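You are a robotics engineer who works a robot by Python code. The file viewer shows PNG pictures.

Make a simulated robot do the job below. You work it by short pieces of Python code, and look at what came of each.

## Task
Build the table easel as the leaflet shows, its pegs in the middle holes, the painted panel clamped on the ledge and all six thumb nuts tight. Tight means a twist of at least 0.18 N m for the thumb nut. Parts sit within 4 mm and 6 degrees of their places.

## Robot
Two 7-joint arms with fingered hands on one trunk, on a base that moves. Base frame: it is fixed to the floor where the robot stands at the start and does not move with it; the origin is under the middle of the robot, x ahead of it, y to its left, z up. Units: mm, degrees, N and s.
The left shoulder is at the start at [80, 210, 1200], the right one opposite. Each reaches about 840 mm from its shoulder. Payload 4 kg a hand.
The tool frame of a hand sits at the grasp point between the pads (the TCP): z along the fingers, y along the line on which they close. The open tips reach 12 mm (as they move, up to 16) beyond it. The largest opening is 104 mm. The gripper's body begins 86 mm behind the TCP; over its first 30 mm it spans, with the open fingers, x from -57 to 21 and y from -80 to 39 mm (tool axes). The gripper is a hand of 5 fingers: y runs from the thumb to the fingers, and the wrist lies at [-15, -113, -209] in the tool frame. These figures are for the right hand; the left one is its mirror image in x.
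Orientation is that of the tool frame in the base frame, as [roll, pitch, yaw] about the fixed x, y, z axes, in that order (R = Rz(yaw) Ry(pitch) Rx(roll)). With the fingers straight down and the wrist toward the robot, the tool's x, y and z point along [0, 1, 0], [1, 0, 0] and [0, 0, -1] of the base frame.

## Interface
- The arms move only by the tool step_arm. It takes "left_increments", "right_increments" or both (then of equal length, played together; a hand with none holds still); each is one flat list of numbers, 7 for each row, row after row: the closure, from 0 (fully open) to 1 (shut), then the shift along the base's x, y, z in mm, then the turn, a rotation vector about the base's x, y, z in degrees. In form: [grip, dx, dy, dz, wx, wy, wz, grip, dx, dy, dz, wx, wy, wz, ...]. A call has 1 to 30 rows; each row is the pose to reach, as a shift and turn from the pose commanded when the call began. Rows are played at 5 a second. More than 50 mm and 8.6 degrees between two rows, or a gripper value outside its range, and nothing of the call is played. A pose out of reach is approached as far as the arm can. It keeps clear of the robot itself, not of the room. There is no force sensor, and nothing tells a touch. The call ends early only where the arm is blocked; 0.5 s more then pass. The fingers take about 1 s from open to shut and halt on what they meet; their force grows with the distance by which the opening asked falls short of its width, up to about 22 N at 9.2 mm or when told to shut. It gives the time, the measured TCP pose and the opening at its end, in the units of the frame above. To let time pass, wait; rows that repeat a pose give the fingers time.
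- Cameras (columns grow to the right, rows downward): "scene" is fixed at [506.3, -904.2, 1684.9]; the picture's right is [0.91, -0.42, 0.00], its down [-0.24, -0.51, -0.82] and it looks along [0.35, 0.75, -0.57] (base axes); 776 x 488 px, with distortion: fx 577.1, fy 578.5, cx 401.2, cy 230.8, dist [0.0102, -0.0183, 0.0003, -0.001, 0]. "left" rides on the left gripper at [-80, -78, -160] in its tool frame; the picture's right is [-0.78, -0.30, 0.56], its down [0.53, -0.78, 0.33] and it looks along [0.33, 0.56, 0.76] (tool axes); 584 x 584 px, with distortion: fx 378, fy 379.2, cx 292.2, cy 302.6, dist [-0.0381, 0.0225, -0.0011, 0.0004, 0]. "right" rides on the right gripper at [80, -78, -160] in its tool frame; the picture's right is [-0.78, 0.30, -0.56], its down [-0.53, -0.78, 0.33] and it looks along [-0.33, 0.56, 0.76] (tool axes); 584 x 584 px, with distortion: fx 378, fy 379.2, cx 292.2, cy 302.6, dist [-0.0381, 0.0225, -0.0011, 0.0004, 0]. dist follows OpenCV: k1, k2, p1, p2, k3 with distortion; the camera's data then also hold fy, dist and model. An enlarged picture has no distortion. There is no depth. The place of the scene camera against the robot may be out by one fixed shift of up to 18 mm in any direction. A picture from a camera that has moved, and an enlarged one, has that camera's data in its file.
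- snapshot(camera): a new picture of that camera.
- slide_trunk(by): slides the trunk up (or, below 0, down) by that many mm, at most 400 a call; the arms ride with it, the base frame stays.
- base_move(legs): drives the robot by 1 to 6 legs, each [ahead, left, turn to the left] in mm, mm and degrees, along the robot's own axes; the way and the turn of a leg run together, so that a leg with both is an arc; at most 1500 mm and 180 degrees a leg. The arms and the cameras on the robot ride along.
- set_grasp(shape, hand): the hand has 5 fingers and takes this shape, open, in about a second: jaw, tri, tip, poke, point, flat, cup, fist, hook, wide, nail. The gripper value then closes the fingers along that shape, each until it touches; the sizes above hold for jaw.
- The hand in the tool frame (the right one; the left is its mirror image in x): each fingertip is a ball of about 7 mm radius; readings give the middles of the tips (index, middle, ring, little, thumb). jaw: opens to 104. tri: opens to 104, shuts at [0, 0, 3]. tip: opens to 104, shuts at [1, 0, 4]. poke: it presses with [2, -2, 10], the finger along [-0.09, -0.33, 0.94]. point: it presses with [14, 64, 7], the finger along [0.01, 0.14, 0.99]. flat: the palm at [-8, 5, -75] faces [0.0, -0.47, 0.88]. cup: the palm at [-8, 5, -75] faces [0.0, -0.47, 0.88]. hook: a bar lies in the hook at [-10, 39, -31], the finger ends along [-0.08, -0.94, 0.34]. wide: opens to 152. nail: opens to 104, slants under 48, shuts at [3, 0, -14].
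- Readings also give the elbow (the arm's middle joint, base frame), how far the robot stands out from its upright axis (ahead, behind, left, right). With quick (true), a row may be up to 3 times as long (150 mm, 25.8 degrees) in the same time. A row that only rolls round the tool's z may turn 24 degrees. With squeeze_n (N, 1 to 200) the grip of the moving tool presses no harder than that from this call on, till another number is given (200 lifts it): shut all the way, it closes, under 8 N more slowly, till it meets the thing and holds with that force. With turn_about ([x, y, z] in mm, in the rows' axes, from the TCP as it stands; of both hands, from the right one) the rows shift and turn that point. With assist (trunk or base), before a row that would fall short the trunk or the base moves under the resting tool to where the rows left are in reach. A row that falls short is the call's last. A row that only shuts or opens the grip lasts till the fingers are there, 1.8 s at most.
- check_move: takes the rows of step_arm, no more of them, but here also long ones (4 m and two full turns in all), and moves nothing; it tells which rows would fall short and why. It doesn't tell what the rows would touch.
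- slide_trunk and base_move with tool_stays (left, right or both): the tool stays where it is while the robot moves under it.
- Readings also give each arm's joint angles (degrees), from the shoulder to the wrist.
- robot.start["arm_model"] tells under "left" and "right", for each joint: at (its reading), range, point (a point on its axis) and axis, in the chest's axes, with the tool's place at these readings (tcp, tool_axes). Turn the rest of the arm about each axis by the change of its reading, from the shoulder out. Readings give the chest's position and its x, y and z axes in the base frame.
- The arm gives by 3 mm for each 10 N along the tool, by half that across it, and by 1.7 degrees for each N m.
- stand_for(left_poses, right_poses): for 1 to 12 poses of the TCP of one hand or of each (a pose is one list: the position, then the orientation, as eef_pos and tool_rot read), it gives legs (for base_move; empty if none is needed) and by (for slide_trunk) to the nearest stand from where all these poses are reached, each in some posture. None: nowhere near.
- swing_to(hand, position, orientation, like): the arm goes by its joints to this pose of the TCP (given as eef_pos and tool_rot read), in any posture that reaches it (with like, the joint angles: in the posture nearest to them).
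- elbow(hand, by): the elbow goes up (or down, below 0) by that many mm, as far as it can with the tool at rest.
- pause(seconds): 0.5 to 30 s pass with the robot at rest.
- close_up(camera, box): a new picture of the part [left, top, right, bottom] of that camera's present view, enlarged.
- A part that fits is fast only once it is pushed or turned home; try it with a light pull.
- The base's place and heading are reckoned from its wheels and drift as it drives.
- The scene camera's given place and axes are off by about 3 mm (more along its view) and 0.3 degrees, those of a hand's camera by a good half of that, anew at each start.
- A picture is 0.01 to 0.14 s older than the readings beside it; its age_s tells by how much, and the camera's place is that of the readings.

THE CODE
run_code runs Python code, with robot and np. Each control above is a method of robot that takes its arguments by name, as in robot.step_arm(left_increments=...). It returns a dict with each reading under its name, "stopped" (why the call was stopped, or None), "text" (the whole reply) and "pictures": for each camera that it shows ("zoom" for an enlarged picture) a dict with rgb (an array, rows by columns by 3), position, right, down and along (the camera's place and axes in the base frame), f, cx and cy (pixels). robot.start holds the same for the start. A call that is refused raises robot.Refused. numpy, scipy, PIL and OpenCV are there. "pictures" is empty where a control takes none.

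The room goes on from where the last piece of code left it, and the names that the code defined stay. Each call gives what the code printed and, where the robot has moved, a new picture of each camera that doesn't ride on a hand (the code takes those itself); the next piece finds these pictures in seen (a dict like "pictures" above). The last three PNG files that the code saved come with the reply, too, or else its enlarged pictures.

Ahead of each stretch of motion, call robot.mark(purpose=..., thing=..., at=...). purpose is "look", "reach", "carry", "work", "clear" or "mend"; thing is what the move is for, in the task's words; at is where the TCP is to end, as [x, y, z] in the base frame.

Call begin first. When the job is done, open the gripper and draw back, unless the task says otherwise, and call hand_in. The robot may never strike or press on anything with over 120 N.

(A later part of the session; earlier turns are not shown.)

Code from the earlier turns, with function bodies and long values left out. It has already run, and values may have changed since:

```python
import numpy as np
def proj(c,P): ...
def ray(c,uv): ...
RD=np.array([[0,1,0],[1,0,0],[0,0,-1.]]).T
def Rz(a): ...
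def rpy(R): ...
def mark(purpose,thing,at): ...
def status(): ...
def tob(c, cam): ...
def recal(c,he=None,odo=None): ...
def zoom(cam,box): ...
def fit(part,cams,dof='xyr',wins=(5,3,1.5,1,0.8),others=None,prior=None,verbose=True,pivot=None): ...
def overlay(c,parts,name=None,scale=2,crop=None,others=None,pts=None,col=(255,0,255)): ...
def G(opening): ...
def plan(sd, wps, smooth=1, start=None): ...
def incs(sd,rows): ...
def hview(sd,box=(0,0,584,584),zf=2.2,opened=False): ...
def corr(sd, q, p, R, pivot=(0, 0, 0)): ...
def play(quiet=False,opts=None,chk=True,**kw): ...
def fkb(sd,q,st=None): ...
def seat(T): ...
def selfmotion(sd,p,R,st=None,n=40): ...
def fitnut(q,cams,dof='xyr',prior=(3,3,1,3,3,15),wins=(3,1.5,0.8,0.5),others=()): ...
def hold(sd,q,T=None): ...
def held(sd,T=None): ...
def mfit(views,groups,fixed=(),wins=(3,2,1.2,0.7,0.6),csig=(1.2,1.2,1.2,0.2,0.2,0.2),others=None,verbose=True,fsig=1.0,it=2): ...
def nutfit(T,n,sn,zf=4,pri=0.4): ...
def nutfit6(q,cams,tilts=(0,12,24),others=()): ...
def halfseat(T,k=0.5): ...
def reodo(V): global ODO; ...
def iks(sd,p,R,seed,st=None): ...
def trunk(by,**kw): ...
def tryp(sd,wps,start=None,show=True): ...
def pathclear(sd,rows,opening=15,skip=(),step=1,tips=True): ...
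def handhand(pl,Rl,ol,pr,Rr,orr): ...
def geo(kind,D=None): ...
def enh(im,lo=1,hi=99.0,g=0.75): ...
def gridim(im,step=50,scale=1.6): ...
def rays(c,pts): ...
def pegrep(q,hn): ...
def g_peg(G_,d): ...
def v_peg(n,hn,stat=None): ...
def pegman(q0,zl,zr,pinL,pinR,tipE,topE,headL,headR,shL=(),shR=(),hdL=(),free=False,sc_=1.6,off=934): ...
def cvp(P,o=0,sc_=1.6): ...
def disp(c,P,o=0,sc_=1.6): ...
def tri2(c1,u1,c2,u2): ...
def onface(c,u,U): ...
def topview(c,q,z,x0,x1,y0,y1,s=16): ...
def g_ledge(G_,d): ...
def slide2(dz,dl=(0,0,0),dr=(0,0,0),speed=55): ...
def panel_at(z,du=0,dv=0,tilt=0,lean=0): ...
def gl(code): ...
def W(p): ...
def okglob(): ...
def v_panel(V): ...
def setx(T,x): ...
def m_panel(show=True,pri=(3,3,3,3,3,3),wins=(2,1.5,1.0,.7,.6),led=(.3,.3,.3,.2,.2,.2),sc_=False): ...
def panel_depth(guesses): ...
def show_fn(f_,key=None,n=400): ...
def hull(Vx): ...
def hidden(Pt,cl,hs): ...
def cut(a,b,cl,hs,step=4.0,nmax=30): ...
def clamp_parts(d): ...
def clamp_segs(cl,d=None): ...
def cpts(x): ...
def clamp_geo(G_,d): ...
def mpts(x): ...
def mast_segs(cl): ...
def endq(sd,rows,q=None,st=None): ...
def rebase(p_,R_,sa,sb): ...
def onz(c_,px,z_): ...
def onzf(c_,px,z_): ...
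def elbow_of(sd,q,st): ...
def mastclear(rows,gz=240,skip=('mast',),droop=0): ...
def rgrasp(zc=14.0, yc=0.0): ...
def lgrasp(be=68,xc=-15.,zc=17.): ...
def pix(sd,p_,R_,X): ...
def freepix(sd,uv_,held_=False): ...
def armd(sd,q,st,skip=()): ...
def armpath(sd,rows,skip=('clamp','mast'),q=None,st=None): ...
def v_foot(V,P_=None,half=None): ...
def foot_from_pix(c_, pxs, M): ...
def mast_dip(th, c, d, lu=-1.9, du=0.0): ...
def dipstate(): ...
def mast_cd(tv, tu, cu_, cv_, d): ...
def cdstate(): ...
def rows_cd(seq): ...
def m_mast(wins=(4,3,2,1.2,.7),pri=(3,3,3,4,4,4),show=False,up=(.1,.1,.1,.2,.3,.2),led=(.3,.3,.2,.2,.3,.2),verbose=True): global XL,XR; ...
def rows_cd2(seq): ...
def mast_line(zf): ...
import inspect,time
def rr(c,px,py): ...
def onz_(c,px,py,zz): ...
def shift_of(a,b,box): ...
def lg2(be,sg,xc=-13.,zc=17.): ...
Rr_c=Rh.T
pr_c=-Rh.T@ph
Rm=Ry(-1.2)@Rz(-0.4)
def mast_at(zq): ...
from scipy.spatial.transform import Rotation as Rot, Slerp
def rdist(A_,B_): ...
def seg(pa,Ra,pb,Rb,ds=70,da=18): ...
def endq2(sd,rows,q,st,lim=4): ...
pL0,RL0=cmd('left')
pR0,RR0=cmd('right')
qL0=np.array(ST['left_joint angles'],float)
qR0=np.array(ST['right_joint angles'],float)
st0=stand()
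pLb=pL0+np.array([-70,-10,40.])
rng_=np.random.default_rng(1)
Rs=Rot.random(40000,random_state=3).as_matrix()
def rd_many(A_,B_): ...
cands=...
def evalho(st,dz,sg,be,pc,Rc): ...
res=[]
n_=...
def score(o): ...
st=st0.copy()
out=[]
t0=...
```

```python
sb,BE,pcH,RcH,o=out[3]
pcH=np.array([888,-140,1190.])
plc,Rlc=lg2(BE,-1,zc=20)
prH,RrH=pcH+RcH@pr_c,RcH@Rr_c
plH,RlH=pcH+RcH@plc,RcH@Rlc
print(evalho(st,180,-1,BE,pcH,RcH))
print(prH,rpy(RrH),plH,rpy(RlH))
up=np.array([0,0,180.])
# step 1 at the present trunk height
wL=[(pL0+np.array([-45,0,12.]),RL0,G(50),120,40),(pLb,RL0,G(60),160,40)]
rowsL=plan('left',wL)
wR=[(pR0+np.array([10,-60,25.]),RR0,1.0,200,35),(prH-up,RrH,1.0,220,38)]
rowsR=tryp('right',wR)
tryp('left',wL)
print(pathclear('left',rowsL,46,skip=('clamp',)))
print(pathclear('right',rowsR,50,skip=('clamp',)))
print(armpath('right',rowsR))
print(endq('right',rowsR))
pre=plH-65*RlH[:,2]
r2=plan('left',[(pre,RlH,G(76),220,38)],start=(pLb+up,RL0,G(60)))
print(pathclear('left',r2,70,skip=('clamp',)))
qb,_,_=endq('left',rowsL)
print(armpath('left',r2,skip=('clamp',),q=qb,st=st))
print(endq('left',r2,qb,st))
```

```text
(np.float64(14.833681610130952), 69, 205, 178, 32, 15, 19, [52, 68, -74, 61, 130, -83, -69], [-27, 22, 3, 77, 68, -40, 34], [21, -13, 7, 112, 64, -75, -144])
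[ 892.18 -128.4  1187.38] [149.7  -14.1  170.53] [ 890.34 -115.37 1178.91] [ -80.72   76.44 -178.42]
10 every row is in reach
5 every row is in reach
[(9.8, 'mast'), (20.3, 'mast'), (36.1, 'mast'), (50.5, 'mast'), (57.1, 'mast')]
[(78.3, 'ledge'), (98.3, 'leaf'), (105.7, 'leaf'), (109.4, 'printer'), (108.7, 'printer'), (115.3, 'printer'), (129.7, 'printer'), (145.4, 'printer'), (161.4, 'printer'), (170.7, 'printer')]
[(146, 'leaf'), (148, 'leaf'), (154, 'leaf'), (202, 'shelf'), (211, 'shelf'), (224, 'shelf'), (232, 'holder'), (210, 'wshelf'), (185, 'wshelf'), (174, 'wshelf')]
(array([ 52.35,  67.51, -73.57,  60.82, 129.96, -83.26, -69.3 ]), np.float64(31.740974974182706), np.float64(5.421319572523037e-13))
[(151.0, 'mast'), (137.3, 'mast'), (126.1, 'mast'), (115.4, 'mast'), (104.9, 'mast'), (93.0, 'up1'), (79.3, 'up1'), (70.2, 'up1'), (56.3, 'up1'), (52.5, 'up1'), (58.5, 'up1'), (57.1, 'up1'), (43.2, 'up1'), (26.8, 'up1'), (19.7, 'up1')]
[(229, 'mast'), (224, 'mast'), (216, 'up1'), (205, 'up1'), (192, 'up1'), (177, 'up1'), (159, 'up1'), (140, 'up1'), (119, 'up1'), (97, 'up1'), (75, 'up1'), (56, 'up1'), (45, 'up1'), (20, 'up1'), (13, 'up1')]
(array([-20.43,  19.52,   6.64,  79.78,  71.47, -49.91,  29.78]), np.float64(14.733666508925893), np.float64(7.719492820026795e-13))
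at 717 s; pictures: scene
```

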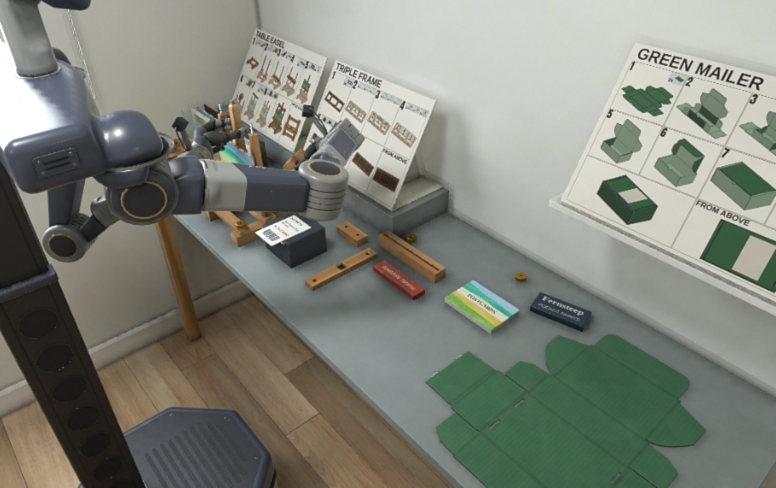

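```python
pcH=np.array([880,-140,1265.])
prH,RrH=pcH+RcH@pr_c,RcH@Rr_c
plH,RlH=pcH+RcH@plc,RcH@Rlc
print(evalho(st,180,-1,BE,pcH,RcH))
wR=[(pR0+np.array([10,-60,30.]),RR0,1.0,200,35),(prH-up,RrH,1.0,220,38)]
rowsR=tryp('right',wR)
print(pathclear('right',rowsR,50,skip=('clamp',)))
pre=plH-65*RlH[:,2]
r2=plan('left',[(pre,RlH,G(76),220,38),(plH,RlH,G(76),100,38)],start=(pLb+up,RL0,G(60)))
print(pathclear('left',r2,70,skip=('clamp',)))
print(armpath('left',r2,skip=('clamp',),q=qb,st=st))
qh,mm,_=endq('left',r2,qb,st);print(qh,mm)
print([handhand(p_,R_,76,prH,RrH,50) for p_,R_,g_ in r2])
hov=mast_at(1165)+Rm@plc
r3=plan('left',[(hov+np.array([-25,-30,45]),Rm@Rlc,1,220,38),(hov,Rm@Rlc,1,100,38)],start=(plH,RlH,1))
print(pathclear('left',r3,52,skip=('clamp',)))
print(armpath('left',r3,skip=('clamp',),q=qh,st=st))
print(endq('left',r3,qh,st))
```

```text
(np.float64(12.43392863436631), 60, 191, 206, 31, 12, 19, [54, 74, -70, 66, 133, -84, -60], [-10, 27, -21, 87, 58, -40, 59], [54, -14, -20, 112, 59, -82, -148])
10 every row is in reach
[(78.7, 'ledge'), (100.3, 'leaf'), (111.6, 'leaf'), (127.8, 'leaf'), (139.4, 'printer'), (153.9, 'printer'), (173.8, 'printer'), (197.6, 'printer'), (206.7, 'wshelf'), (197.6, 'wshelf')]
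[(153.4, 'mast'), (144.8, 'mast'), (137.2, 'mast'), (129.8, 'mast'), (125.4, 'mast'), (119.3, 'up1'), (111.9, 'up1'), (106.9, 'up1'), (99.6, 'up1'), (99.1, 'up1'), (105.5, 'up1'), (112.6, 'up1'), (105.2, 'up1'), (96.9, 'up1'), (97.3, 'up1'), (102.6, 'up1'), (110.1, 'up1'), (114.6, 'up1')]
[(231, 'mast'), (229, 'mast'), (224, 'mast'), (217, 'mast'), (208, 'up1'), (197, 'up1'), (183, 'up1'), (168, 'up1'), (152, 'up1'), (136, 'up1'), (122, 'up1'), (111, 'up1'), (98, 'mast'), (82, 'mast'), (81, 'up1'), (84, 'up1'), (89, 'up1'), (90, 'up1')]
[-10.84  26.91 -20.12  87.05  57.74 -40.1   58.36] 12.247767263115946
[304.0, 283.8, 262.5, 242.0, 222.0, 202.6, 183.6, 164.9, 146.4, 128.0, 109.6, 88.9, 65.0, 46.1, 32.1, 22.7, 22.4, 26.0]
[(114.6, 'up1'), (117.3, 'up1'), (122.8, 'up1'), (130.6, 'up1'), (138.8, 'mast'), (143.8, 'mast'), (147.7, 'up1'), (151.7, 'up1'), (157.3, 'up1'), (162.6, 'up1'), (151.9, 'up1'), (142.4, 'up1'), (132.2, 'up1'), (121.9, 'up1'), (113.6, 'up1'), (107.7, 'up1'), (104.5, 'up1'), (104.1, 'up1'), (103.3, 'mast'), (97.3, 'mast'), (94.1, 'mast'), (93.7, 'mast'), (95.5, 'mast'), (87.0, 'mast'), (71.5, 'mast'), (55.9, 'mast'), (46.9, 'mast')]
[(91, 'up1'), (94, 'up1'), (96, 'mast'), (96, 'mast'), (99, 'mast'), (103, 'mast'), (108, 'mast'), (113, 'mast'), (119, 'mast'), (125, 'mast'), (132, 'mast'), (139, 'mast'), (147, 'mast'), (155, 'mast'), (163, 'mast'), (172, 'mast'), (182, 'mast'), (191, 'mast'), (194, 'mast'), (197, 'mast'), (199, 'mast'), (202, 'mast'), (204, 'mast'), (196, 'mast'), (182, 'mast'), (169, 'mast'), (162, 'mast')]
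(array([  54.07,    0.82,  -23.74,  128.43,   60.58,  -92.2 , -117.62]), np.float64(8.880089216943418), np.float64(5.977851431767057e-13))
at 717 s; pictures: scene
```

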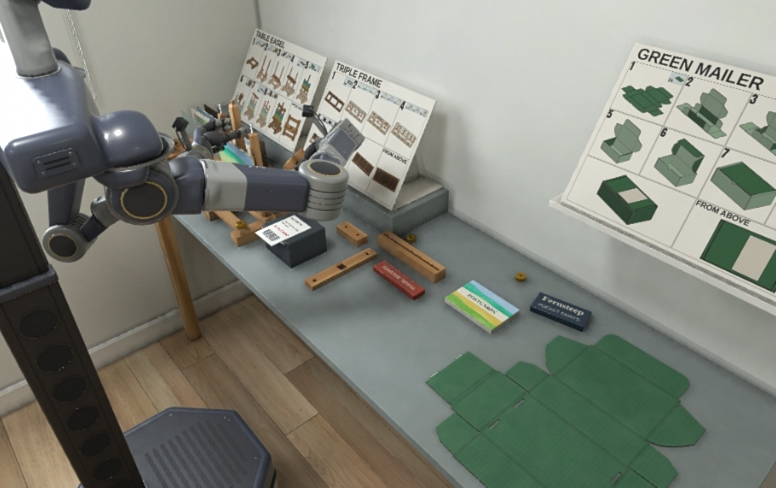

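```python
mark('carry','clamp block',prH)
r=play(left=rowsL,right=rowsR,opts=dict(squeeze_n=12))
r=trunk(180)
status()
r2=tryp('left',[(pre,RlH,G(76),220,38)])
```

```text
left at [749.5, 250.5, 1112.8] off [7.9, 2.4, 0.1] [0.39, -0.09, 0.04] open 57.7 q [4, -18, -54, 132, -101, -84, 152] t 720.3
right at [886.8, -127.0, 1083.1] off [2.6, 1.4, 0.7] [0.22, 0.16, -0.23] open 42.8 q [54, 73, -68, 67, 132, -85, -59] t 720.3
left at [748.6, 249.6, 1293.7] off [7.0, 1.5, 1.0] [0.39, -0.04, 0.03] open 57.7 q [3, -18, -55, 132, -101, -84, 151] t 723.1
right at [888.7, -127.0, 1261.9] off [4.5, 1.4, -0.5] [0.22, 0.16, -0.23] open 43.2 q [54, 74, -69, 67, 133, -84, -60] t 723.1
chest 1220.0 -> 1398.7
left [ 748.59  249.6  1293.7 ] rot [-69.09 -70.75  73.75] open 57.7 tri q [3, -18, -55, 132, -101, -84, 151] elb [356.0, 284.0, 1116.0]
right [ 888.7  -127.01 1261.9 ] rot [ 32.54 -15.25  74.12] open 43.2 tri q [54, 74, -69, 67, 133, -84, -60] elb [610.0, -393.0, 1308.0]
stand [ 374.98   61.84    0.05 1398.7 ] t 723.1
15 every row is in reach
at 723 s; pictures: scene
```

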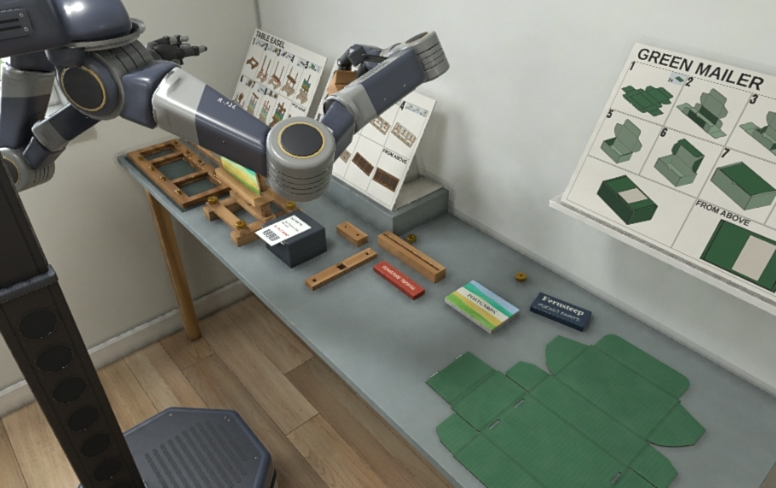

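```python
fin_=mast_at(1036.5)+Rm@plc
_=tryp('left',[(pre,RlH,G(76),220,38),(plH,RlH,G(76),100,38),(hov+np.array([-25,-30,45]),Rm@Rlc,1,220,38),(hov,Rm@Rlc,1,100,38),(fin_,Rm@Rlc,1,200,38)])
show_fn(hview); show_fn(held); show_fn(hold); show_fn(halfseat); show_fn(seat); show_fn(corr);show_fn(setx)
```

```text
46 left hand would fall short: row 20 (row 20: the arm would meet the robot's body; short by 19.0 mm and 225.0 degrees; another posture of the arm reaches the last pose; with assist the robot looks for a place from which the rows are
hview (sd, box=(0, 0, 584, 584), zf=2.2, opened=False) tiles + NULL sd list + NULL box CALL zf, opened CALL RETURN_VALUE
held (sd, T=None) HOLD sd BINARY_SUBSCR UNPACK_SEQUENCE n, k pr, Rr T to L1 cmd + NULL sd CALL to L2 ttcp + NULL T CALL UNPACK_SEQUENCE p, R Part + NULL n, k p, R pr @ + R, Rr @ ('R',) CALL_KW q, q WORLD n STORE_SUBSCR q RETURN_VALUE
hold (sd, q, T=None) T to L1 tcp + NULL sd CALL to L2 ttcp + NULL T CALL UNPACK_SEQUENCE p, R q name q kind q p p - R @ R T q R @ BUILD_TUPLE HOLD sd STORE_SUBSCR q WORLD q name STORE_SUBSCR print + NULL '  in hand' HOLD sd BINARY_SUBSCR 2 BINARY_SUBSCR round + NULL|self 2 CALL tolist + NULL|self CALL Rot from_matrix + NULL|self HOLD sd BINARY_SUBSCR 3 BINARY_SUBSCR CALL as_euler + NULL|self 'xyz' True ('degrees',) CALL_KW round + NULL|self 1 CALL tolist + NULL|self CALL 'tcp' p round + NULL|self 1 CALL tolist + NULL|self CALL 'cmd off' p cmd + NULL sd CALL 0 BINARY_SUBSCR - round + NULL|self 1 CALL tolist + NULL|self CALL CALL None
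halfseat (T, k=0.5) T 0 BINARY_SUBSCR 'cam' BINARY_SUBSCR sd CMD sd BINARY_SUBSCR UNPACK_SEQUENCE p, R truetcp + NULL T CALL UNPACK_SEQUENCE pm, Rm p, k pm, p - * + Rot from_rotvec + NULL|self k Rot from_matrix + NULL|self Rm, R T @ CALL as_rotvec + NULL|self CALL * CALL as_matrix + NULL|self CALL R @ BUILD_TUPLE CMD sd STORE_SUBSCR None
seat (T) T 0 BINARY_SUBSCR 'cam' BINARY_SUBSCR sd CMD sd BINARY_SUBSCR old truetcp + NULL T CALL CMD sd STORE_SUBSCR print + NULL 'seat' sd B + NULL CMD sd BINARY_SUBSCR 0 BINARY_SUBSCR old 0 BINARY_SUBSCR - CALL round + NULL|self 2 CALL B + NULL Rot from_matrix + NULL|self CMD sd BINARY_SUBSCR 1 BINARY_SUBSCR old 1 BINARY_SUBSCR T @ CALL as_rotvec + NULL|self True ('degrees',) CALL_KW CALL round + NULL|self 2 CALL CALL None
corr (sd, q, p, R, pivot=(0, 0, 0)) cmd + NULL sd CALL UNPACK_SEQUENCE pc, Rc_ R, q R T @ D np array + NULL|self p float CALL D, pc q p - @ + D, Rc_ @ BUILD_TUPLE RETURN_VALUE
setx (T, x) T GET_ITER to L2 t_ np array + NULL|self x float CALL t_ 'x' STORE_SUBSCR to L1 END_FOR T RETURN_VALUE
at 723 s; pictures: scene
```

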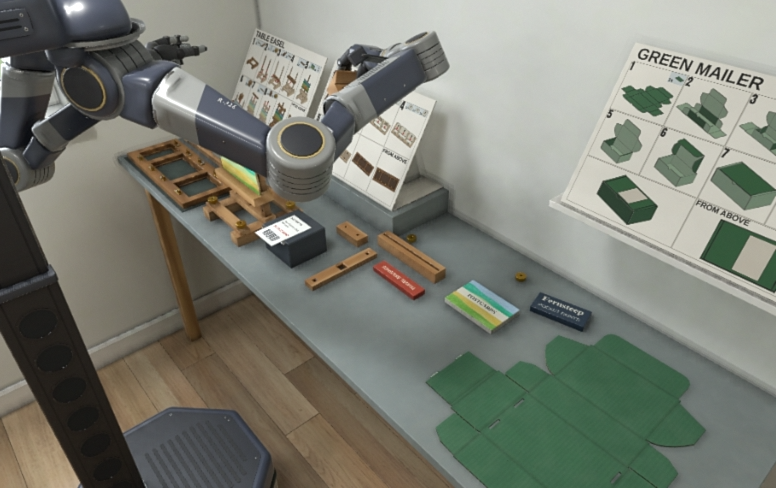

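```python
def chk(sd,wps,start=None,n=400):
    rows=plan(sd,wps,start=start); st_=int(np.ceil(len(rows)/30))
    t=robot.check_move(**{sd+'_increments':incs(sd,rows[::-1][::st_][::-1])})['text'].split('\n')[0]
    print(len(rows),st_,t[:n]); return rows
_=chk('left',[(pre,RlH,G(76),220,38),(plH,RlH,G(76),100,38),(hov+np.array([-25,-30,45]),Rm@Rlc,1,220,38),(hov,Rm@Rlc,1,100,38),(fin_,Rm@Rlc,1,200,38)],n=900)
q_=qh.copy()
for k,(p_,R_,g_) in enumerate(r3):
    q_,e=iks('left',p_,R_,q_,st)
    if k%3==2: print(k,p_.round(),q_.round(),fkb('left',q_,st)[2][3].round(),fkb('left',q_,st)[2][5].round())
print(selfmotion('left',hov,Rm@Rlc,st))
```

```text
46 2 left hand would fall short: row 20 (row 20: the arm would meet the robot's body; short by 19.0 mm and 225.0 degrees; another posture of the arm reaches the last pose; with assist the robot looks for a place from which the rows are in reach)
2 [ 871.  -78. 1251.] [ -3.  27. -22.  92.  59. -51.  43.] [ 573.  272. 1126.] [ 799.  148. 1280.]
5 [ 856.  -33. 1249.] [  5.  28. -23.  98.  59. -62.  25.] [ 576.  289. 1128.] [ 793.  189. 1310.]
8 [ 842.   13. 1246.] [ 11.  29. -25. 105.  58. -72.   9.] [ 578.  305. 1130.] [ 777.  222. 1340.]
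11 [ 828.   58. 1243.] [ 18.  29. -27. 112.  56. -80.  -7.] [ 574.  320. 1131.] [ 750.  249. 1363.]
14 [ 814.  103. 1240.] [ 25.  27. -29. 120.  55. -86. -26.] [ 560.  332. 1127.] [ 716.  272. 1377.]
17 [ 800.  148. 1237.] [ 33.  23. -30. 128.  54. -90. -48.] [ 532.  335. 1119.] [ 676.  294. 1379.]
20 [ 785.  194. 1234.] [ 43.  14. -30. 135.  55. -93. -76.] [ 487.  317. 1106.] [ 634.  320. 1369.]
23 [ 779.  236. 1223.] [  52.    3.  -26.  137.   59.  -94. -107.] [ 446.  276. 1101.] [ 608.  350. 1343.]
26 [ 799.  260. 1187.] [  54.    1.  -24.  128.   61.  -92. -118.] [ 438.  265. 1101.] [ 628.  375. 1307.]
[array([  73.1 ,  114.15, -137.1 ,  128.43,  -84.58,  -27.41,  100.2 ]), array([ 104.82,   57.17, -104.34,  128.42,   81.44,  -38.02,  -98.02]), array([  89.67,    1.48,  -59.78,  128.43,   61.05,  -91.37, -117.16]), array([  41.55,    0.76,  -11.12,  128.43,   60.49,  -92.35, -117.71]), array([  27.58,    0.75,    2.94,  128.43,   60.4 ,  -92.52, -117.8 ]), array([  15.33,    0.77,   15.26,  128.43,   60.32,  -92.66, -117.88]), array([ -10.12,    0.98,   40.93,  128.43,   60.1 ,  -93.05, -118.11]), array([ -28.71,    1.47,   59.82,  128.43,   59.78,  -93.59, -118.42]), array([ -47.4 ,    3.84,   79.71,  128.43,   58.47,  -95.73, -119.71]), array([ -52.84,   17.94,   91.95,  128.42,   49.92, -107.2 , -128.13]), array([ -23.11,  102.29,  125.93,  128.43,  -44.33, -112.76,  138.23]), array([ -13.61,  112.84,  135.57,  128.43,  -53.96, -102.23,  128.71]), array([ -4.31, 119.79, 144.96, 128.42, -60.02, -93.13, 122.76])]
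at 723 s; pictures: scene
```

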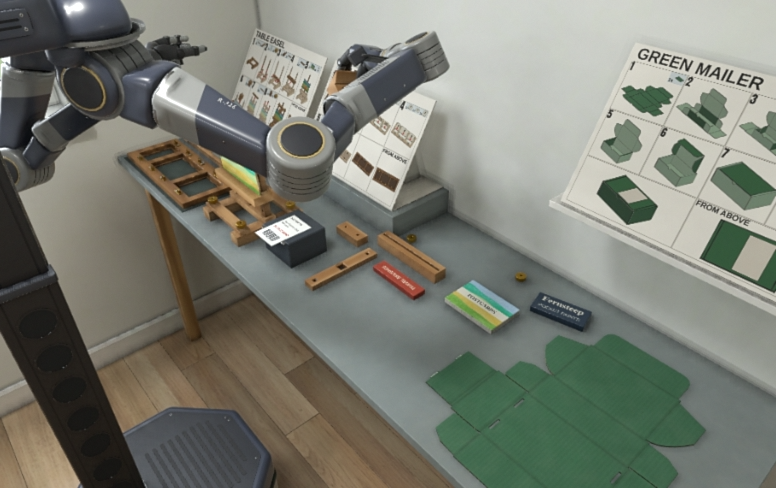

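```python
for d_ in ([-60,0,0],[-75,60,0],[-75,110,0],[-100,150,0]):
    d_=np.array(d_,float)
    print(d_,end=' ')
    _=chk('left',[(pre,RlH,G(76),220,38),(plH,RlH,G(76),100,38),(hov-d_+np.array([-25,-30,45]),Rm@Rlc,1,220,38),(hov-d_,Rm@Rlc,1,100,38),(fin_-d_,Rm@Rlc,1,200,38),(fin_-d_+np.array([-70,0,40]),Rm@Rlc,1,200,38)],n=200)
```

```text
[-60.   0.   0.] 48 2 left hand would fall short: row 20, 21, 22, 23, 24 (row 20: joint 1, 2 at its end (1 is at the shoulder); short by 6.0 mm and 66.0 degrees; another posture of the arm reaches the last pose; with assis
[-75.  60.   0.] 48 2 left hand would fall short: row 20, 21, 22, 23, 24 (row 20: joint 1, 2 at its end (1 is at the shoulder); short by 5.0 mm and 45.0 degrees; another posture of the arm reaches the last pose; with assis
[-75. 110.   0.] 48 2 left hand would fall short: row 24 (row 24: joint 3, 5 at its end (1 is at the shoulder); short by 20.0 mm and 1.0 degrees; another posture of the arm reaches the last pose; with assist the robot look
[-100.  150.    0.] 48 2 left hand would fall short: row 23, 24 (row 23: joint 3, 5 at its end (1 is at the shoulder); short by 10.0 mm and 0.0 degrees; another posture of the arm reaches the last pose; with assist the robot
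at 723 s; pictures: scene
```

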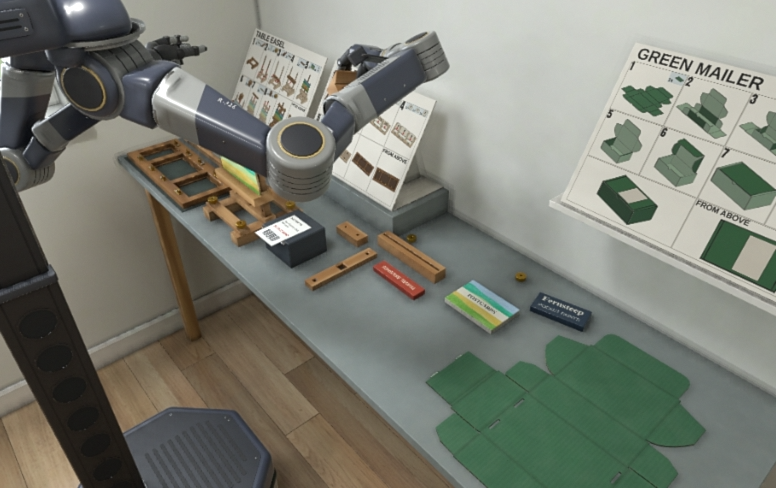

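```python
mark('reach','clamp block',plH)
r2=plan('left',[(pre,RlH,G(80),220,38)])
r=play(left=r2)
status()
cl_=held('right')
TLv=hview('left',opened=True); TRv=hview('right')
overlay(zoom('left',(0,0,584,584)),[cl_],'a.png',scale=1.5)
overlay(zoom('right',(0,0,584,584)),[cl_],'b.png',scale=1.5)
```

```text
left at [896.4, -50.0, 1251.4] off [5.6, 0.9, -0.1] [-0.07, -0.26, 0.17] open 77.7 q [0, 24, -21, 91, 65, -48, 52] t 726.6
left [ 896.41  -50.02 1251.4 ] rot [-90.77  16.35   4.51] open 77.7 tri q [0, 24, -21, 91, 65, -48, 52] elb [563.0, 280.0, 1119.0]
right [ 888.36 -127.43 1263.6 ] rot [ 32.54 -15.25  74.12] open 43.2 tri q [55, 74, -69, 68, 133, -84, -59] elb [607.0, -390.0, 1309.0]
stand [ 374.98   61.84    0.05 1399.2 ] t 726.6
Traceback (most recent call last):
  File "code420", line 6, in <module>
    TLv=hview('left',opened=True); TRv=hview('right')
  File "code16", line 9, in tob
    c['rawp']=np.array(c['position'],float); c['rawR']=Rc(c)
                                                       ~~^^^
TypeError: 'numpy.ndarray' object is not callable
at 727 s; pictures: scene, 6594_zoom.png, 6595_zoom.png, 6596_zoom.png
```

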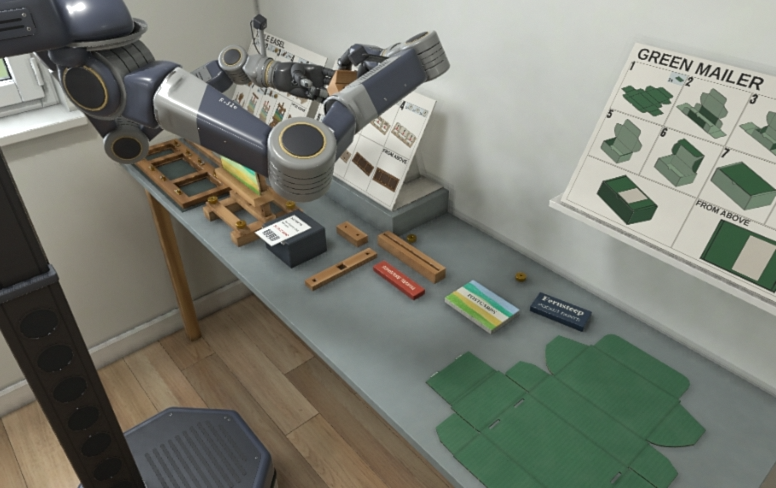

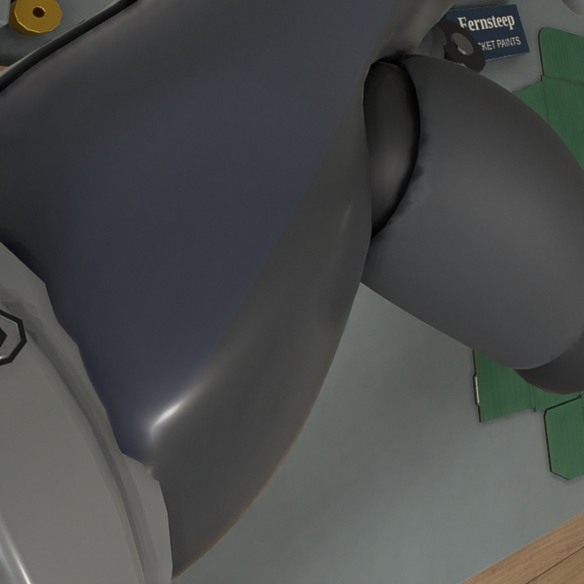

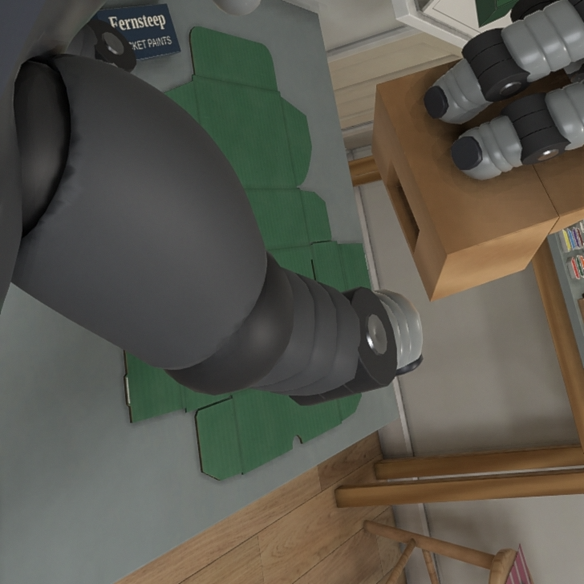

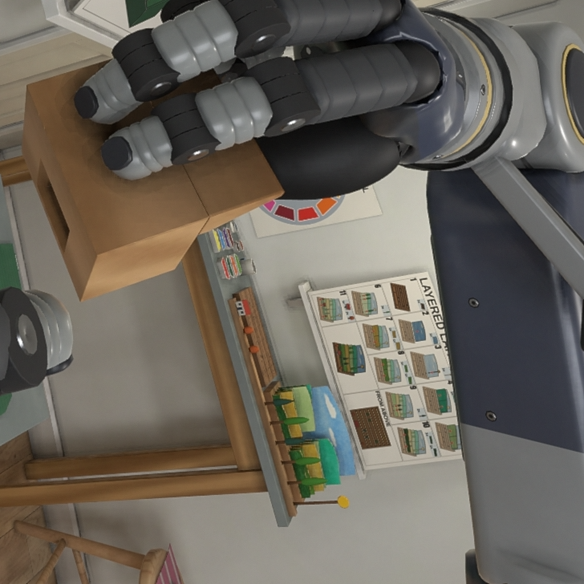

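```python
import dis,types
mine='seg up st res out pre hov rr chk score Rm Rs o z s r V ph Rh BE rows cands idx pl Rl sk ft piv dR Rc pc sb be sg i k t0 n_ a1 a2 a3 a4 c_ hh hh2 pw Rw dz d_ q_ qh qb mm r2 r3 fin_ rdist lg2 endq2 mast_at shift_of onz_ z2 z3 s0 s1 s2 s3 s4 s5 l0 l1 l2 p0 R0 p1 R1 pd gL m_ f zf zq st0 o2 s2_ wL wR e v evalho rd_many rng_ Ptip zl p_ R_ g_ s_ r_'.split()
def gl(code):
    o_=set(i_.argval for i_ in dis.get_instructions(code) if i_.opname=='LOAD_GLOBAL')
    for c__ in code.co_consts:
        if isinstance(c__,types.CodeType): o_|=gl(c__)
    return o_
use={}
for n__,f__ in list(globals().items()):
    fs=[]
    if isinstance(f__,types.FunctionType): fs=[(n__,f__)]
    elif isinstance(f__,type) and f__.__module__ in (None,'builtins','__main__',__name__ if '__name__' in globals() else ''): fs=[(n__+'.'+a_,b_) for a_,b_ in vars(f__).items() if isinstance(b_,types.FunctionType)]
    for nn,ff in fs:
        if not ff.__code__.co_filename.startswith('code'): continue
        if int(ff.__code__.co_filename[4:])>=400: continue
        for g__ in gl(ff.__code__)&set(mine): use.setdefault(g__,[]).append(nn+':'+ff.__code__.co_filename)
for k__,v__ in use.items(): print(k__,v__)
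show_fn(tob)
```

```text
Rc ['proj:code6', 'ray:code6', 'tob:code16', 'old:code18', 'reodo:code201']
score ['fitm:code44', 'fitnut:code58', 'both:code93', 'fr:code102', 'nutfit:code130', 'nutfit6:code139', 'm_post:code188', 'panel_depth:code328']
V ['panel_depth:code328']
rr ['onz_:code398']
tob (c, cam) dict + NULL c CALL c, cam c 'cam' STORE_SUBSCR cam 'scene' bool(==) to L3 fixs + NULL c CALL c B + NULL c 'position' BINARY_SUBSCR CALL c 'position' STORE_SUBSCR ('right', 'down', 'along') GET_ITER to L2 k B + NULL c, k BINARY_SUBSCR CALL c, k STORE_SUBSCR to L1 END_FOR c RETURN_VALUE np array + NULL|self c 'position' BINARY_SUBSCR float CALL c 'rawp' STORE_SUBSCR Rc + NULL c CALL c 'rawR' STORE_SUBSCR np array + NULL|self ST cam '_eef_pos' + BINARY_SUBSCR float CALL c 'tp' STORE_SUBSCR fromrpy + NULL ST cam '_tool_rot' + BINARY_SUBSCR CALL c 'tR' STORE_SUBSCR EPOCH c 'epoch' STORE_SUBSCR recal + NULL c CALL RETURN_VALUE
at 727 s; pictures: none, as the robot has not moved
```

```python
for f__ in (proj,ray,recal,reodo,fitnut,nutfit,nutfit6): show_fn(f__); print()
import gc
for o__ in gc.get_objects():
    if isinstance(o__,types.FunctionType) and o__.__name__ in ('score','Rc') and o__.__code__.co_filename.startswith('code'): print(o__,o__.__code__.co_filename)
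    if isinstance(o__,types.CodeType) and o__.co_name in ('score','Rc'): print(o__)
```

```text
proj (c, P) np atleast_2d + NULL|self np array + NULL|self P float CALL CALL P Kd + NULL c CALL UNPACK_SEQUENCE K, d P, c 'position' BINARY_SUBSCR - Rc + NULL c CALL T @ Q Q None None BUILD_SLICE 0 BUILD_TUPLE BINARY_SUBSCR Q None None BUILD_SLICE 2 BUILD_TUPLE BINARY_SUBSCR / x, Q None None BUILD_SLICE 1 BUILD_TUPLE BINARY_SUBSCR Q None None BUILD_SLICE 2 BUILD_TUPLE BINARY_SUBSCR / y x, x * y, y * + r2 1 d 0 BINARY_SUBSCR r2 * + d 1 BINARY_SUBSCR r2 2 ** * + d 4 BINARY_SUBSCR r2 3 ** * + k x, k * 2 d 2 BINARY_SUBSCR * x * y * + d 3 BINARY_SUBSCR r2 2 x * x * + * + xd, y k * d 2 BINARY_SUBSCR r2 2 y * y * + * + 2 d 3 BINARY_SUBSCR * x * y * + yd np stack + NULL|self K (0, 0) BINARY_SUBSCR xd * K (0, 2) BINARY_SUBSCR + K (1, 1) BINARY_SUBSCR yd * K (1, 2) BINARY_SUBSCR + BUILD_LIST 1 CALL RETURN_VALUE

ray (c, uv) Kd + NULL c CALL UNPACK_SEQUENCE K, d cv2 undistortPoints np array + NULL|self uv float CALL reshape + NULL|self -1 1 2 CALL K, d CALL reshape + NULL|self -1 2 CALL n np c_ n np ones + NULL|self len + NULL n CALL CALL BUILD_TUPLE BINARY_SUBSCR Rc + NULL c CALL @ D D np linalg norm + NULL|self D 1 ('axis',) CALL_KW None None BUILD_SLICE None BUILD_TUPLE BINARY_SUBSCR / RETURN_VALUE

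recal (c, he=None, odo=None) dict + NULL c CALL c, he to L1 HE c 'cam' BINARY_SUBSCR BINARY_SUBSCR to L2 he he, odo to L3 ODO to L4 odo odo c 'tR' BINARY_SUBSCR tR, tR Rot from_rotvec + NULL|self np radians + NULL|self he 3 None BINARY_SLICE CALL CALL as_matrix + NULL|self CALL @ tR T @ dR c 'rawp' BINARY_SUBSCR tR, he None 3 BINARY_SLICE @ + p, c 'rawR' BINARY_SUBSCR dR T @ M Rz + NULL odo 2 BINARY_SUBSCR CALL Q Q B + NULL p CALL PIV - @ PIV + np r_ odo None 2 BINARY_SLICE 0 BUILD_TUPLE BINARY_SUBSCR + c 'position' STORE_SUBSCR M RB @ Q T @ M M UNPACK_SEQUENCE c 'right' STORE_SUBSCR c 'down' STORE_SUBSCR c 'along' STORE_SUBSCR c RETURN_VALUE

reodo (V) V T M p tr V GET_ITER T SWAP BUILD_LIST SWAP GET_ITER to L3 T, T 0 BINARY_SUBSCR 'cam' BINARY_SUBSCR 'scene' bool(!=) to L2 to L1 T LIST_APPEND to L1 END_FOR SWAP T V V GET_ITER T SWAP BUILD_LIST SWAP GET_ITER to L5 T, T 0 BINARY_SUBSCR 'position' BINARY_SUBSCR copy + NULL|self CALL Rc + NULL T 0 BINARY_SUBSCR CALL copy + NULL|self CALL BUILD_TUPLE LIST_APPEND to L4 END_FOR SWAP T tr 0 ('least_squares',) scipy.optimize least_squares least_squares V tr BUILD_TUPLE <code object res at 0x55a910de0ec0, file "code201", line 15> MAKE_FUNCTION closure res least_squares res np array + NULL|self ODO float CALL CALL x o print + NULL 'ODO' np round + NULL|self ODO 2 CALL '->' o round + NULL|self 2 CALL CALL o ODO None None STORE_SLICE BUILD_LIST out zip + NULL V tr CALL GET_ITER to L7 UNPACK_SEQUENCE T UNPACK_SEQUENCE p M M T p BUILD_TUPLE <code object r2 at 0x7f87af524c70, file "code201", line 22> MAKE_FUNCTION closure r2 least_squares r2 np zeros + NULL|self 6 CALL CALL x x, out append + NULL|self nz + NULL T x CALL CALL print + NULL '  rest' T 0 BINARY_SUBSCR 'cam' BINARY_SUBSCR x round + NULL|self 2 CALL CALL to L6 END_FOR out RETURN_VALUE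 SWAP SWAP T RERAISE SWAP SWAP T RERAISE

fitnut (q, cams, dof='xyr', prior=(3, 3, 1, 3, 3, 15), wins=(3, 1.5, 0.8, 0.5), others=()) BUILD_LIST cs (0, 10, 20) GET_ITER to L2 a q copy + NULL|self CALL b, b R Rz + NULL a CALL @ b R fit + NULL b, cams dof, wins list + NULL others CALL prior False BUILD_LIST (0, 0, 10) LIST_EXTEND ('pivot',) CALL_KW b, cs append + NULL|self score + NULL cams, b BUILD_LIST list + NULL others CALL CALL b BUILD_TUPLE CALL to L1 END_FOR max + NULL cs <code object <lambda> at 0x7f87af529d10, file "code58", line 18> MAKE_FUNCTION ('key',) CALL_KW 1 BINARY_SUBSCR b fit + NULL b, cams dof (0.5,) list + NULL others CALL prior True BUILD_LIST (0, 0, 10) LIST_EXTEND ('pivot',) CALL_KW RETURN_VALUE

nutfit (T, n, sn, zf=4, pri=0.4) T 0 BINARY_SUBSCR 'cam' BINARY_SUBSCR sd stud + NULL sn CALL sp abs + NULL WORLD n BINARY_SUBSCR p 2 BINARY_SUBSCR ZBAR - 5 - CALL 10 bool(<) to L1 WORLD n BINARY_SUBSCR p 2 BINARY_SUBSCR to L2 ZBAR 1 + sp 2 STORE_SUBSCR addmask + NULL same + NULL zoomat + NULL sd, sp BUILD_LIST (0, 0, 8) LIST_EXTEND + BUILD_LIST zf same + NULL pic + NULL sd CALL T CALL ('zf', 'ref') CALL_KW T CALL CALL BUILD_LIST z quiet + NULL fitnut Part + NULL n 'nut' sp CALL z 'xyzr' pri, pri 1.5 1 1 15 BUILD_TUPLE (2, 1, 0.6) ('prior', 'wins') CALL_KW q, q WORLD n STORE_SUBSCR ttcp + NULL T CALL UNPACK_SEQUENCE p, R np degrees + NULL|self np arctan2 + NULL|self R (1, 1) BINARY_SUBSCR R (0, 1) BINARY_SUBSCR CALL CALL ty print + NULL ' ' sd, n sn 'stud' sp None 2 BINARY_SLICE round + NULL|self 1 CALL 'd' q p sp - None 2 BINARY_SLICE round + NULL|self 1 CALL 'gap %.2f' q p 2 BINARY_SUBSCR ZBAR - % 'sc' round + NULL score + NULL z, q BUILD_LIST BUILD_LIST CALL CALL 'nut-foot %.1f' q yaw + NULL|self CALL WORLD 'foot' sn 0 BINARY_SUBSCR + BINARY_SUBSCR yaw +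 NULL|self CALL - 30 % % 'hand' q p p - R @ round + NULL|self 1 CALL 'yaw %.1f' ty % 'off' p cmd + NULL sd CALL 0 BINARY_SUBSCR - round + NULL|self 1 CALL 'open' ST sd '_opening' + BINARY_SUBSCR CALL z 0 BINARY_SUBSCR q BUILD_TUPLE RETURN_VALUE

nutfit6 (q, cams, tilts=(0, 12, 24), others=()) None best_ np zeros + NULL|self 3 CALL BUILD_LIST tilts GET_ITER t a SWAP BUILD_LIST SWAP GET_ITER to L5 t, t TO_BOOL to L2 to L1 np arange + NULL|self 6 CALL np pi * 3 / GET_ITER GET_ITER to L4 a, t np array + NULL|self np cos + NULL|self a CALL np sin + NULL|self a CALL 0 BUILD_LIST CALL * LIST_APPEND to L3 END_FOR to L1 END_FOR SWAP a t + starts starts GET_ITER to L10 w (0, 15) GET_ITER to L9 a q copy + NULL|self CALL b, b w + NULL|self BUILD_LIST (0, 0, 8) LIST_EXTEND CALL c Rot from_rotvec + NULL|self np radians + NULL|self w CALL CALL as_matrix + NULL|self CALL b R @ Rz + NULL a CALL @ b R c, b R BUILD_LIST (0, 0, 8) LIST_EXTEND @ - b p fit + NULL b, cams 'xyzabr' (2.5, 1.5, 1, 0.6) list + NULL others CALL (3, 3, 3, 12, 12, 15) False BUILD_LIST (0, 0, 8) LIST_EXTEND ('pivot',) CALL_KW b score + NULL cams, b BUILD_LIST list + NULL others CALL CALL s_ best_ to L8 s_, best_ 0 BINARY_SUBSCR bool(>) to L8 to L7 s_, b BUILD_TUPLE best_ to L7 END_FOR to L6 END_FOR print + NULL 'nut score' round + NULL best_ 0 BINARY_SUBSCR CALL CALL fit + NULL best_ 1 BINARY_SUBSCR cams 'xyzabr' (0.6, 0.5) list + NULL others CALL (3, 3, 3, 12, 12, 15) True BUILD_LIST (0, 0, 8) LIST_EXTEND ('pivot',) CALL_KW RETURN_VALUE SWAP SWAP a t RERAISE PUSH_EXC_INFO Exception CHECK_EXC_MATCH to L11 POP_EXCEPT EXTENDED_ARG to L7 RERAISE COPY POP_EXCEPT RERAISE

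<function score at 0x7f87af122ac0> code413
<function Rc at 0x7f87bffce980> code6
at 727 s; pictures: none, as the robot has not moved
```

```python
Rc=[o__ for o__ in gc.get_objects() if isinstance(o__,types.FunctionType) and o__.__name__=='Rc'][0]
show_fn(Rc); show_fn(fit); print(); show_fn(mfit); print(); show_fn(overlay)
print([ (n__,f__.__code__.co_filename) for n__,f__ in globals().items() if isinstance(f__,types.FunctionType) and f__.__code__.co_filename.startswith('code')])
```

```text
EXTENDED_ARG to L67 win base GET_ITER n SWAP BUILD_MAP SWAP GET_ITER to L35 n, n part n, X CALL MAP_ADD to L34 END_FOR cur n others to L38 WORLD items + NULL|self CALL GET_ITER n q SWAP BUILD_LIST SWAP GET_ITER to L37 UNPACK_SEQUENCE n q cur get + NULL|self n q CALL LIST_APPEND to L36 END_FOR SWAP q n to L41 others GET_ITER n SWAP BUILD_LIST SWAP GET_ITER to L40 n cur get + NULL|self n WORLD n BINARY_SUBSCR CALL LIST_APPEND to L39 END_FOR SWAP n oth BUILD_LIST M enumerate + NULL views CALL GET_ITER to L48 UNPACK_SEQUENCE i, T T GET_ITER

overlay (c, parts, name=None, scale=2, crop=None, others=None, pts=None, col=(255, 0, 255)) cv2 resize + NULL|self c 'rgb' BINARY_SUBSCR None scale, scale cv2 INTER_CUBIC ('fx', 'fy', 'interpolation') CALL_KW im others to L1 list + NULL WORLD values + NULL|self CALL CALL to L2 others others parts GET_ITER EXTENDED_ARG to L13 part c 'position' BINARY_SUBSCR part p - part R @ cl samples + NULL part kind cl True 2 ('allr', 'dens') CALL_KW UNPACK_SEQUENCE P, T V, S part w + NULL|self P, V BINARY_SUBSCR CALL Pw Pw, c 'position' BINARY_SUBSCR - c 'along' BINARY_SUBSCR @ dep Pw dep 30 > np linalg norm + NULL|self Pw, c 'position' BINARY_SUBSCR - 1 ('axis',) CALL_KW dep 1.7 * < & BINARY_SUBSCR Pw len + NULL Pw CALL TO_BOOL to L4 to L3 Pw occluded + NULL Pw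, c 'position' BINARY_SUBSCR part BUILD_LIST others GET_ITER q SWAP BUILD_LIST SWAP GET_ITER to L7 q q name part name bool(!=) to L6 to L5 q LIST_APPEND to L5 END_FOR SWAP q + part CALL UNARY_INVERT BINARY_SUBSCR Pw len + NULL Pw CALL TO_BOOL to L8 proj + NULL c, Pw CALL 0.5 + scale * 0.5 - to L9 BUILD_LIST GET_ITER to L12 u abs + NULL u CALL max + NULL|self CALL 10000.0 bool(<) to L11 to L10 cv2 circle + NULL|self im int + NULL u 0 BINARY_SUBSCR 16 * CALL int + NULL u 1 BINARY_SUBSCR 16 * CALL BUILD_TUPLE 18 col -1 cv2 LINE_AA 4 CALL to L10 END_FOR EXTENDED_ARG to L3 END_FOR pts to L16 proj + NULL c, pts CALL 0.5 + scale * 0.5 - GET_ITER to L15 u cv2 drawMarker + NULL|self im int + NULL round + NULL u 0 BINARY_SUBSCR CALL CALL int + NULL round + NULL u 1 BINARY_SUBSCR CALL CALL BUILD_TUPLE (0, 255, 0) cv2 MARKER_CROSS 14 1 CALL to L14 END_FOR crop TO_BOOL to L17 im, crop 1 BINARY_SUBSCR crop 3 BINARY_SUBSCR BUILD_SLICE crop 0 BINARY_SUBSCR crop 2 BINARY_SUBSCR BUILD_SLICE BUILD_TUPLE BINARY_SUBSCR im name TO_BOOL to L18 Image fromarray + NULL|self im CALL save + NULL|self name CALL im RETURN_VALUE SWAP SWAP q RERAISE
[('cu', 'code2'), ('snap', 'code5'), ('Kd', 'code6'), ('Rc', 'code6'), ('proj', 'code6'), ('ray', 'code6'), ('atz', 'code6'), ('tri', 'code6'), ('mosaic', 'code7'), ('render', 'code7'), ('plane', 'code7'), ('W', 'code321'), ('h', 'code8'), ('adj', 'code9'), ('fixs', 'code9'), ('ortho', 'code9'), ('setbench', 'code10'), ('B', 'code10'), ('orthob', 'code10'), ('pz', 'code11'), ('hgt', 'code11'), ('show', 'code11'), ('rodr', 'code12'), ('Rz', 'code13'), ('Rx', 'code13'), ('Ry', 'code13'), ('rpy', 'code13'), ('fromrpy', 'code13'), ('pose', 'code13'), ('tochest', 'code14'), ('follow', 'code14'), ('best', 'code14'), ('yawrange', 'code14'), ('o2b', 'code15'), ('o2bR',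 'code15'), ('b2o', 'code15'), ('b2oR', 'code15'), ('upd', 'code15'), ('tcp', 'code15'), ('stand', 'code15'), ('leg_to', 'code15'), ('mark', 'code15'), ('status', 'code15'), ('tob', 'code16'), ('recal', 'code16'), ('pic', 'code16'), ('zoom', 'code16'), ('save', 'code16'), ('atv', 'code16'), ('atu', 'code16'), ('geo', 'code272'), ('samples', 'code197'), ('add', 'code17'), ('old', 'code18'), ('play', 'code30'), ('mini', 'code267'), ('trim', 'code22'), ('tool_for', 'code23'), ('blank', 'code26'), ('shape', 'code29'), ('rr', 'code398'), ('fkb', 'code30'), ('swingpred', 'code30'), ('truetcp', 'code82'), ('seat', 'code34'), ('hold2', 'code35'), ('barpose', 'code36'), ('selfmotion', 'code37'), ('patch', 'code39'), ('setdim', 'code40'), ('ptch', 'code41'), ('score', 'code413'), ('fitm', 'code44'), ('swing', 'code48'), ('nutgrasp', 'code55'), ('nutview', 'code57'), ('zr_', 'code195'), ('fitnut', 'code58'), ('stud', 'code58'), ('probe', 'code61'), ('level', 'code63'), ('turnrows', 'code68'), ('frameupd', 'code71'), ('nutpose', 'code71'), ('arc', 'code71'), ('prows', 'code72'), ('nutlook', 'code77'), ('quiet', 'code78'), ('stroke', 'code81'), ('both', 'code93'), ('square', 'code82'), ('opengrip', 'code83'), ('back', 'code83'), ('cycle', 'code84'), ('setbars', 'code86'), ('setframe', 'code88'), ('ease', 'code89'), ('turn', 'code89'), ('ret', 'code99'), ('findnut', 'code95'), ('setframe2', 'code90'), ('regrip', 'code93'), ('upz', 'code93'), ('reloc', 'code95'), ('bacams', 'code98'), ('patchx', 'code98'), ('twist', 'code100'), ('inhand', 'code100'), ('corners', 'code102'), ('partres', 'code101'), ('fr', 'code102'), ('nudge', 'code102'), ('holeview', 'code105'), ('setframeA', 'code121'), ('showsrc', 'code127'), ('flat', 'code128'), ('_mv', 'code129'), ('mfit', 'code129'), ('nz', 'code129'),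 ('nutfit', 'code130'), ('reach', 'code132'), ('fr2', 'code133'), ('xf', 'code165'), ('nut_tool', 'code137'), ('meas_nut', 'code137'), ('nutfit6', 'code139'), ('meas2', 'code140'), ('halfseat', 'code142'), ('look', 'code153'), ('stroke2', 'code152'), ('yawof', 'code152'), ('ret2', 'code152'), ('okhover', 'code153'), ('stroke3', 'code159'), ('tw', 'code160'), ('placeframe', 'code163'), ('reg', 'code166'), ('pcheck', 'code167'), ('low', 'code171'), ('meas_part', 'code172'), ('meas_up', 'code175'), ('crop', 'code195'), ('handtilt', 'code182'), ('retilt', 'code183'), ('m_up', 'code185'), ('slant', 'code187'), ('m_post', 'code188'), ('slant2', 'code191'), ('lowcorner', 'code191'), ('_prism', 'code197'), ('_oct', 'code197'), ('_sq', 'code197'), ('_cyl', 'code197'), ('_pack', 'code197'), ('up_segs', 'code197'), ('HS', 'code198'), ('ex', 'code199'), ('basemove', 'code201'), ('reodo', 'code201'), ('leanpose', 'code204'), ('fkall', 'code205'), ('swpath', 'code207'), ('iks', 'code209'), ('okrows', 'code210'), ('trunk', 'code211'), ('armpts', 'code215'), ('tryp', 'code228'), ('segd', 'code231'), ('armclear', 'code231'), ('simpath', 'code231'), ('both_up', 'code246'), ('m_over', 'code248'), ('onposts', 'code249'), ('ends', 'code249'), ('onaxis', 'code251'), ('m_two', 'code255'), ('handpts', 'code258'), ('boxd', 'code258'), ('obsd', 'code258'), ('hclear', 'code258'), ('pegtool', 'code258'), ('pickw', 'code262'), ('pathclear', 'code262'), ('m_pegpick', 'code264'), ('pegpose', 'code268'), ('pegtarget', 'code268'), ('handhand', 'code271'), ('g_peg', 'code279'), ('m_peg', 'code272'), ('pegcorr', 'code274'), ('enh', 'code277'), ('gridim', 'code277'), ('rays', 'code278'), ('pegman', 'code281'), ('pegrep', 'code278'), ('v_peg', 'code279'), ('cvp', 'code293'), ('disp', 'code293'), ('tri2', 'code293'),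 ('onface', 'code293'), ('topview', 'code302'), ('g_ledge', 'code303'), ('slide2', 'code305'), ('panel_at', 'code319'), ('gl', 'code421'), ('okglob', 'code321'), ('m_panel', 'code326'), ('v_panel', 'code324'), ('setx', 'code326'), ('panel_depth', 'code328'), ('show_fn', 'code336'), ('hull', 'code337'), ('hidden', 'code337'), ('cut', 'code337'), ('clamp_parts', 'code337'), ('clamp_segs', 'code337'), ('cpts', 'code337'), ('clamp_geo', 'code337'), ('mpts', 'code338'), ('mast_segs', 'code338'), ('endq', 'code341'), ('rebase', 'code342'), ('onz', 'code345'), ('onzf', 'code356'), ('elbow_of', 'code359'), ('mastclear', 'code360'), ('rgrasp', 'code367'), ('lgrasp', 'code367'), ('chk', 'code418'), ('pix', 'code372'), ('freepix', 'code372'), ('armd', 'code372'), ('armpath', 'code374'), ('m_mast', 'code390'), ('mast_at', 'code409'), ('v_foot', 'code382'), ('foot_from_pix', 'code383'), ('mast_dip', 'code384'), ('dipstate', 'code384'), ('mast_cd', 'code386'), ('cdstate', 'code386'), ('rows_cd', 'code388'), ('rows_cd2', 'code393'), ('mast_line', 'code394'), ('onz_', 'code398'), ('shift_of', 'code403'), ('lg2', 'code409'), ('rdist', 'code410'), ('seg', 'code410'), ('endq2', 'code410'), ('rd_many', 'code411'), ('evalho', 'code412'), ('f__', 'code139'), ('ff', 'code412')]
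at 727 s; pictures: none, as the robot has not moved
```

```python
import io,contextlib
def sf(f,n=3500):
    b_=io.StringIO()
    with contextlib.redirect_stdout(b_): show_fn(f)
    print(b_.getvalue()[:n])
sf(Rc); sf(fit,3000); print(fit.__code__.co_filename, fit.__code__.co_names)
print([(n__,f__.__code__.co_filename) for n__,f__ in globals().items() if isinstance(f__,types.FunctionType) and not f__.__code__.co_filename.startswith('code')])
```

```text
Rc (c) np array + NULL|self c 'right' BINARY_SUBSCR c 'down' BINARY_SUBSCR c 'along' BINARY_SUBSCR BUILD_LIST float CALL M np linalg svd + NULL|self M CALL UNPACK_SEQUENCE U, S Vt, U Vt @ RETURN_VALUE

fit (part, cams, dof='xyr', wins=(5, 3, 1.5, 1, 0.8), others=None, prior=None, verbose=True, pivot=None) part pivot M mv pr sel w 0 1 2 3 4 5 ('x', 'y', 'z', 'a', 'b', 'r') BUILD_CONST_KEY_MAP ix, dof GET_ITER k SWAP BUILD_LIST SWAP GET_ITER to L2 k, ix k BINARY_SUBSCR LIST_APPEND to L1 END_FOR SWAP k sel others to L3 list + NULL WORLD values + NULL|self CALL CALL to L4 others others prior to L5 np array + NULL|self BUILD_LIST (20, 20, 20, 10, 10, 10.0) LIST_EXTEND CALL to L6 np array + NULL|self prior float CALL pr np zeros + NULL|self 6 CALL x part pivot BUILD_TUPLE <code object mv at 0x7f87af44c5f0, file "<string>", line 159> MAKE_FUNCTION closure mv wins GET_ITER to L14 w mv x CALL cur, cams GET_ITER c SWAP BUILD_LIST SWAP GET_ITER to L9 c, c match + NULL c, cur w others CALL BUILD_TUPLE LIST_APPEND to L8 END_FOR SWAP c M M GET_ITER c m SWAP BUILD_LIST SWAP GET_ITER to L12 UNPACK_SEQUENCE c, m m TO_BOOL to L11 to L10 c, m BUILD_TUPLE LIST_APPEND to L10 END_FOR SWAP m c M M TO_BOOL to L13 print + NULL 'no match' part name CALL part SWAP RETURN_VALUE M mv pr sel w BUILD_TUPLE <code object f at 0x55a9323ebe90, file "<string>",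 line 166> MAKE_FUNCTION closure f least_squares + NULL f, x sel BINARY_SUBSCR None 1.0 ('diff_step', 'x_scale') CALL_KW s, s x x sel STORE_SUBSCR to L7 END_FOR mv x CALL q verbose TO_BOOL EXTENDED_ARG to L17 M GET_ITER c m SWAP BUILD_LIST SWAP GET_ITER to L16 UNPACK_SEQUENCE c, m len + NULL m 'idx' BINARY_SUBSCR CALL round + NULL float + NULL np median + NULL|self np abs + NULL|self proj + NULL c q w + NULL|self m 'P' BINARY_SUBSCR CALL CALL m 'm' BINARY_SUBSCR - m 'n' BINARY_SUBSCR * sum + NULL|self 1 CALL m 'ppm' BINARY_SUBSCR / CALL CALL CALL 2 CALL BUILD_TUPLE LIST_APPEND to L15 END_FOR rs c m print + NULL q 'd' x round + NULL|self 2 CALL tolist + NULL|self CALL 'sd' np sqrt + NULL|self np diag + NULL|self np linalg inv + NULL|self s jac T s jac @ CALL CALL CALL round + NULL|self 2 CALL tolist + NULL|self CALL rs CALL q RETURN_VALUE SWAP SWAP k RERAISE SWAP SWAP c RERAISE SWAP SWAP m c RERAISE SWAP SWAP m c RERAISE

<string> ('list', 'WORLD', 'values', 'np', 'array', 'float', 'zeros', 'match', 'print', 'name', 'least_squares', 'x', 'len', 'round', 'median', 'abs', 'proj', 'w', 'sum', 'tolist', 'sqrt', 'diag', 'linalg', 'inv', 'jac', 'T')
at 727 s; pictures: none, as the robot has not moved
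```

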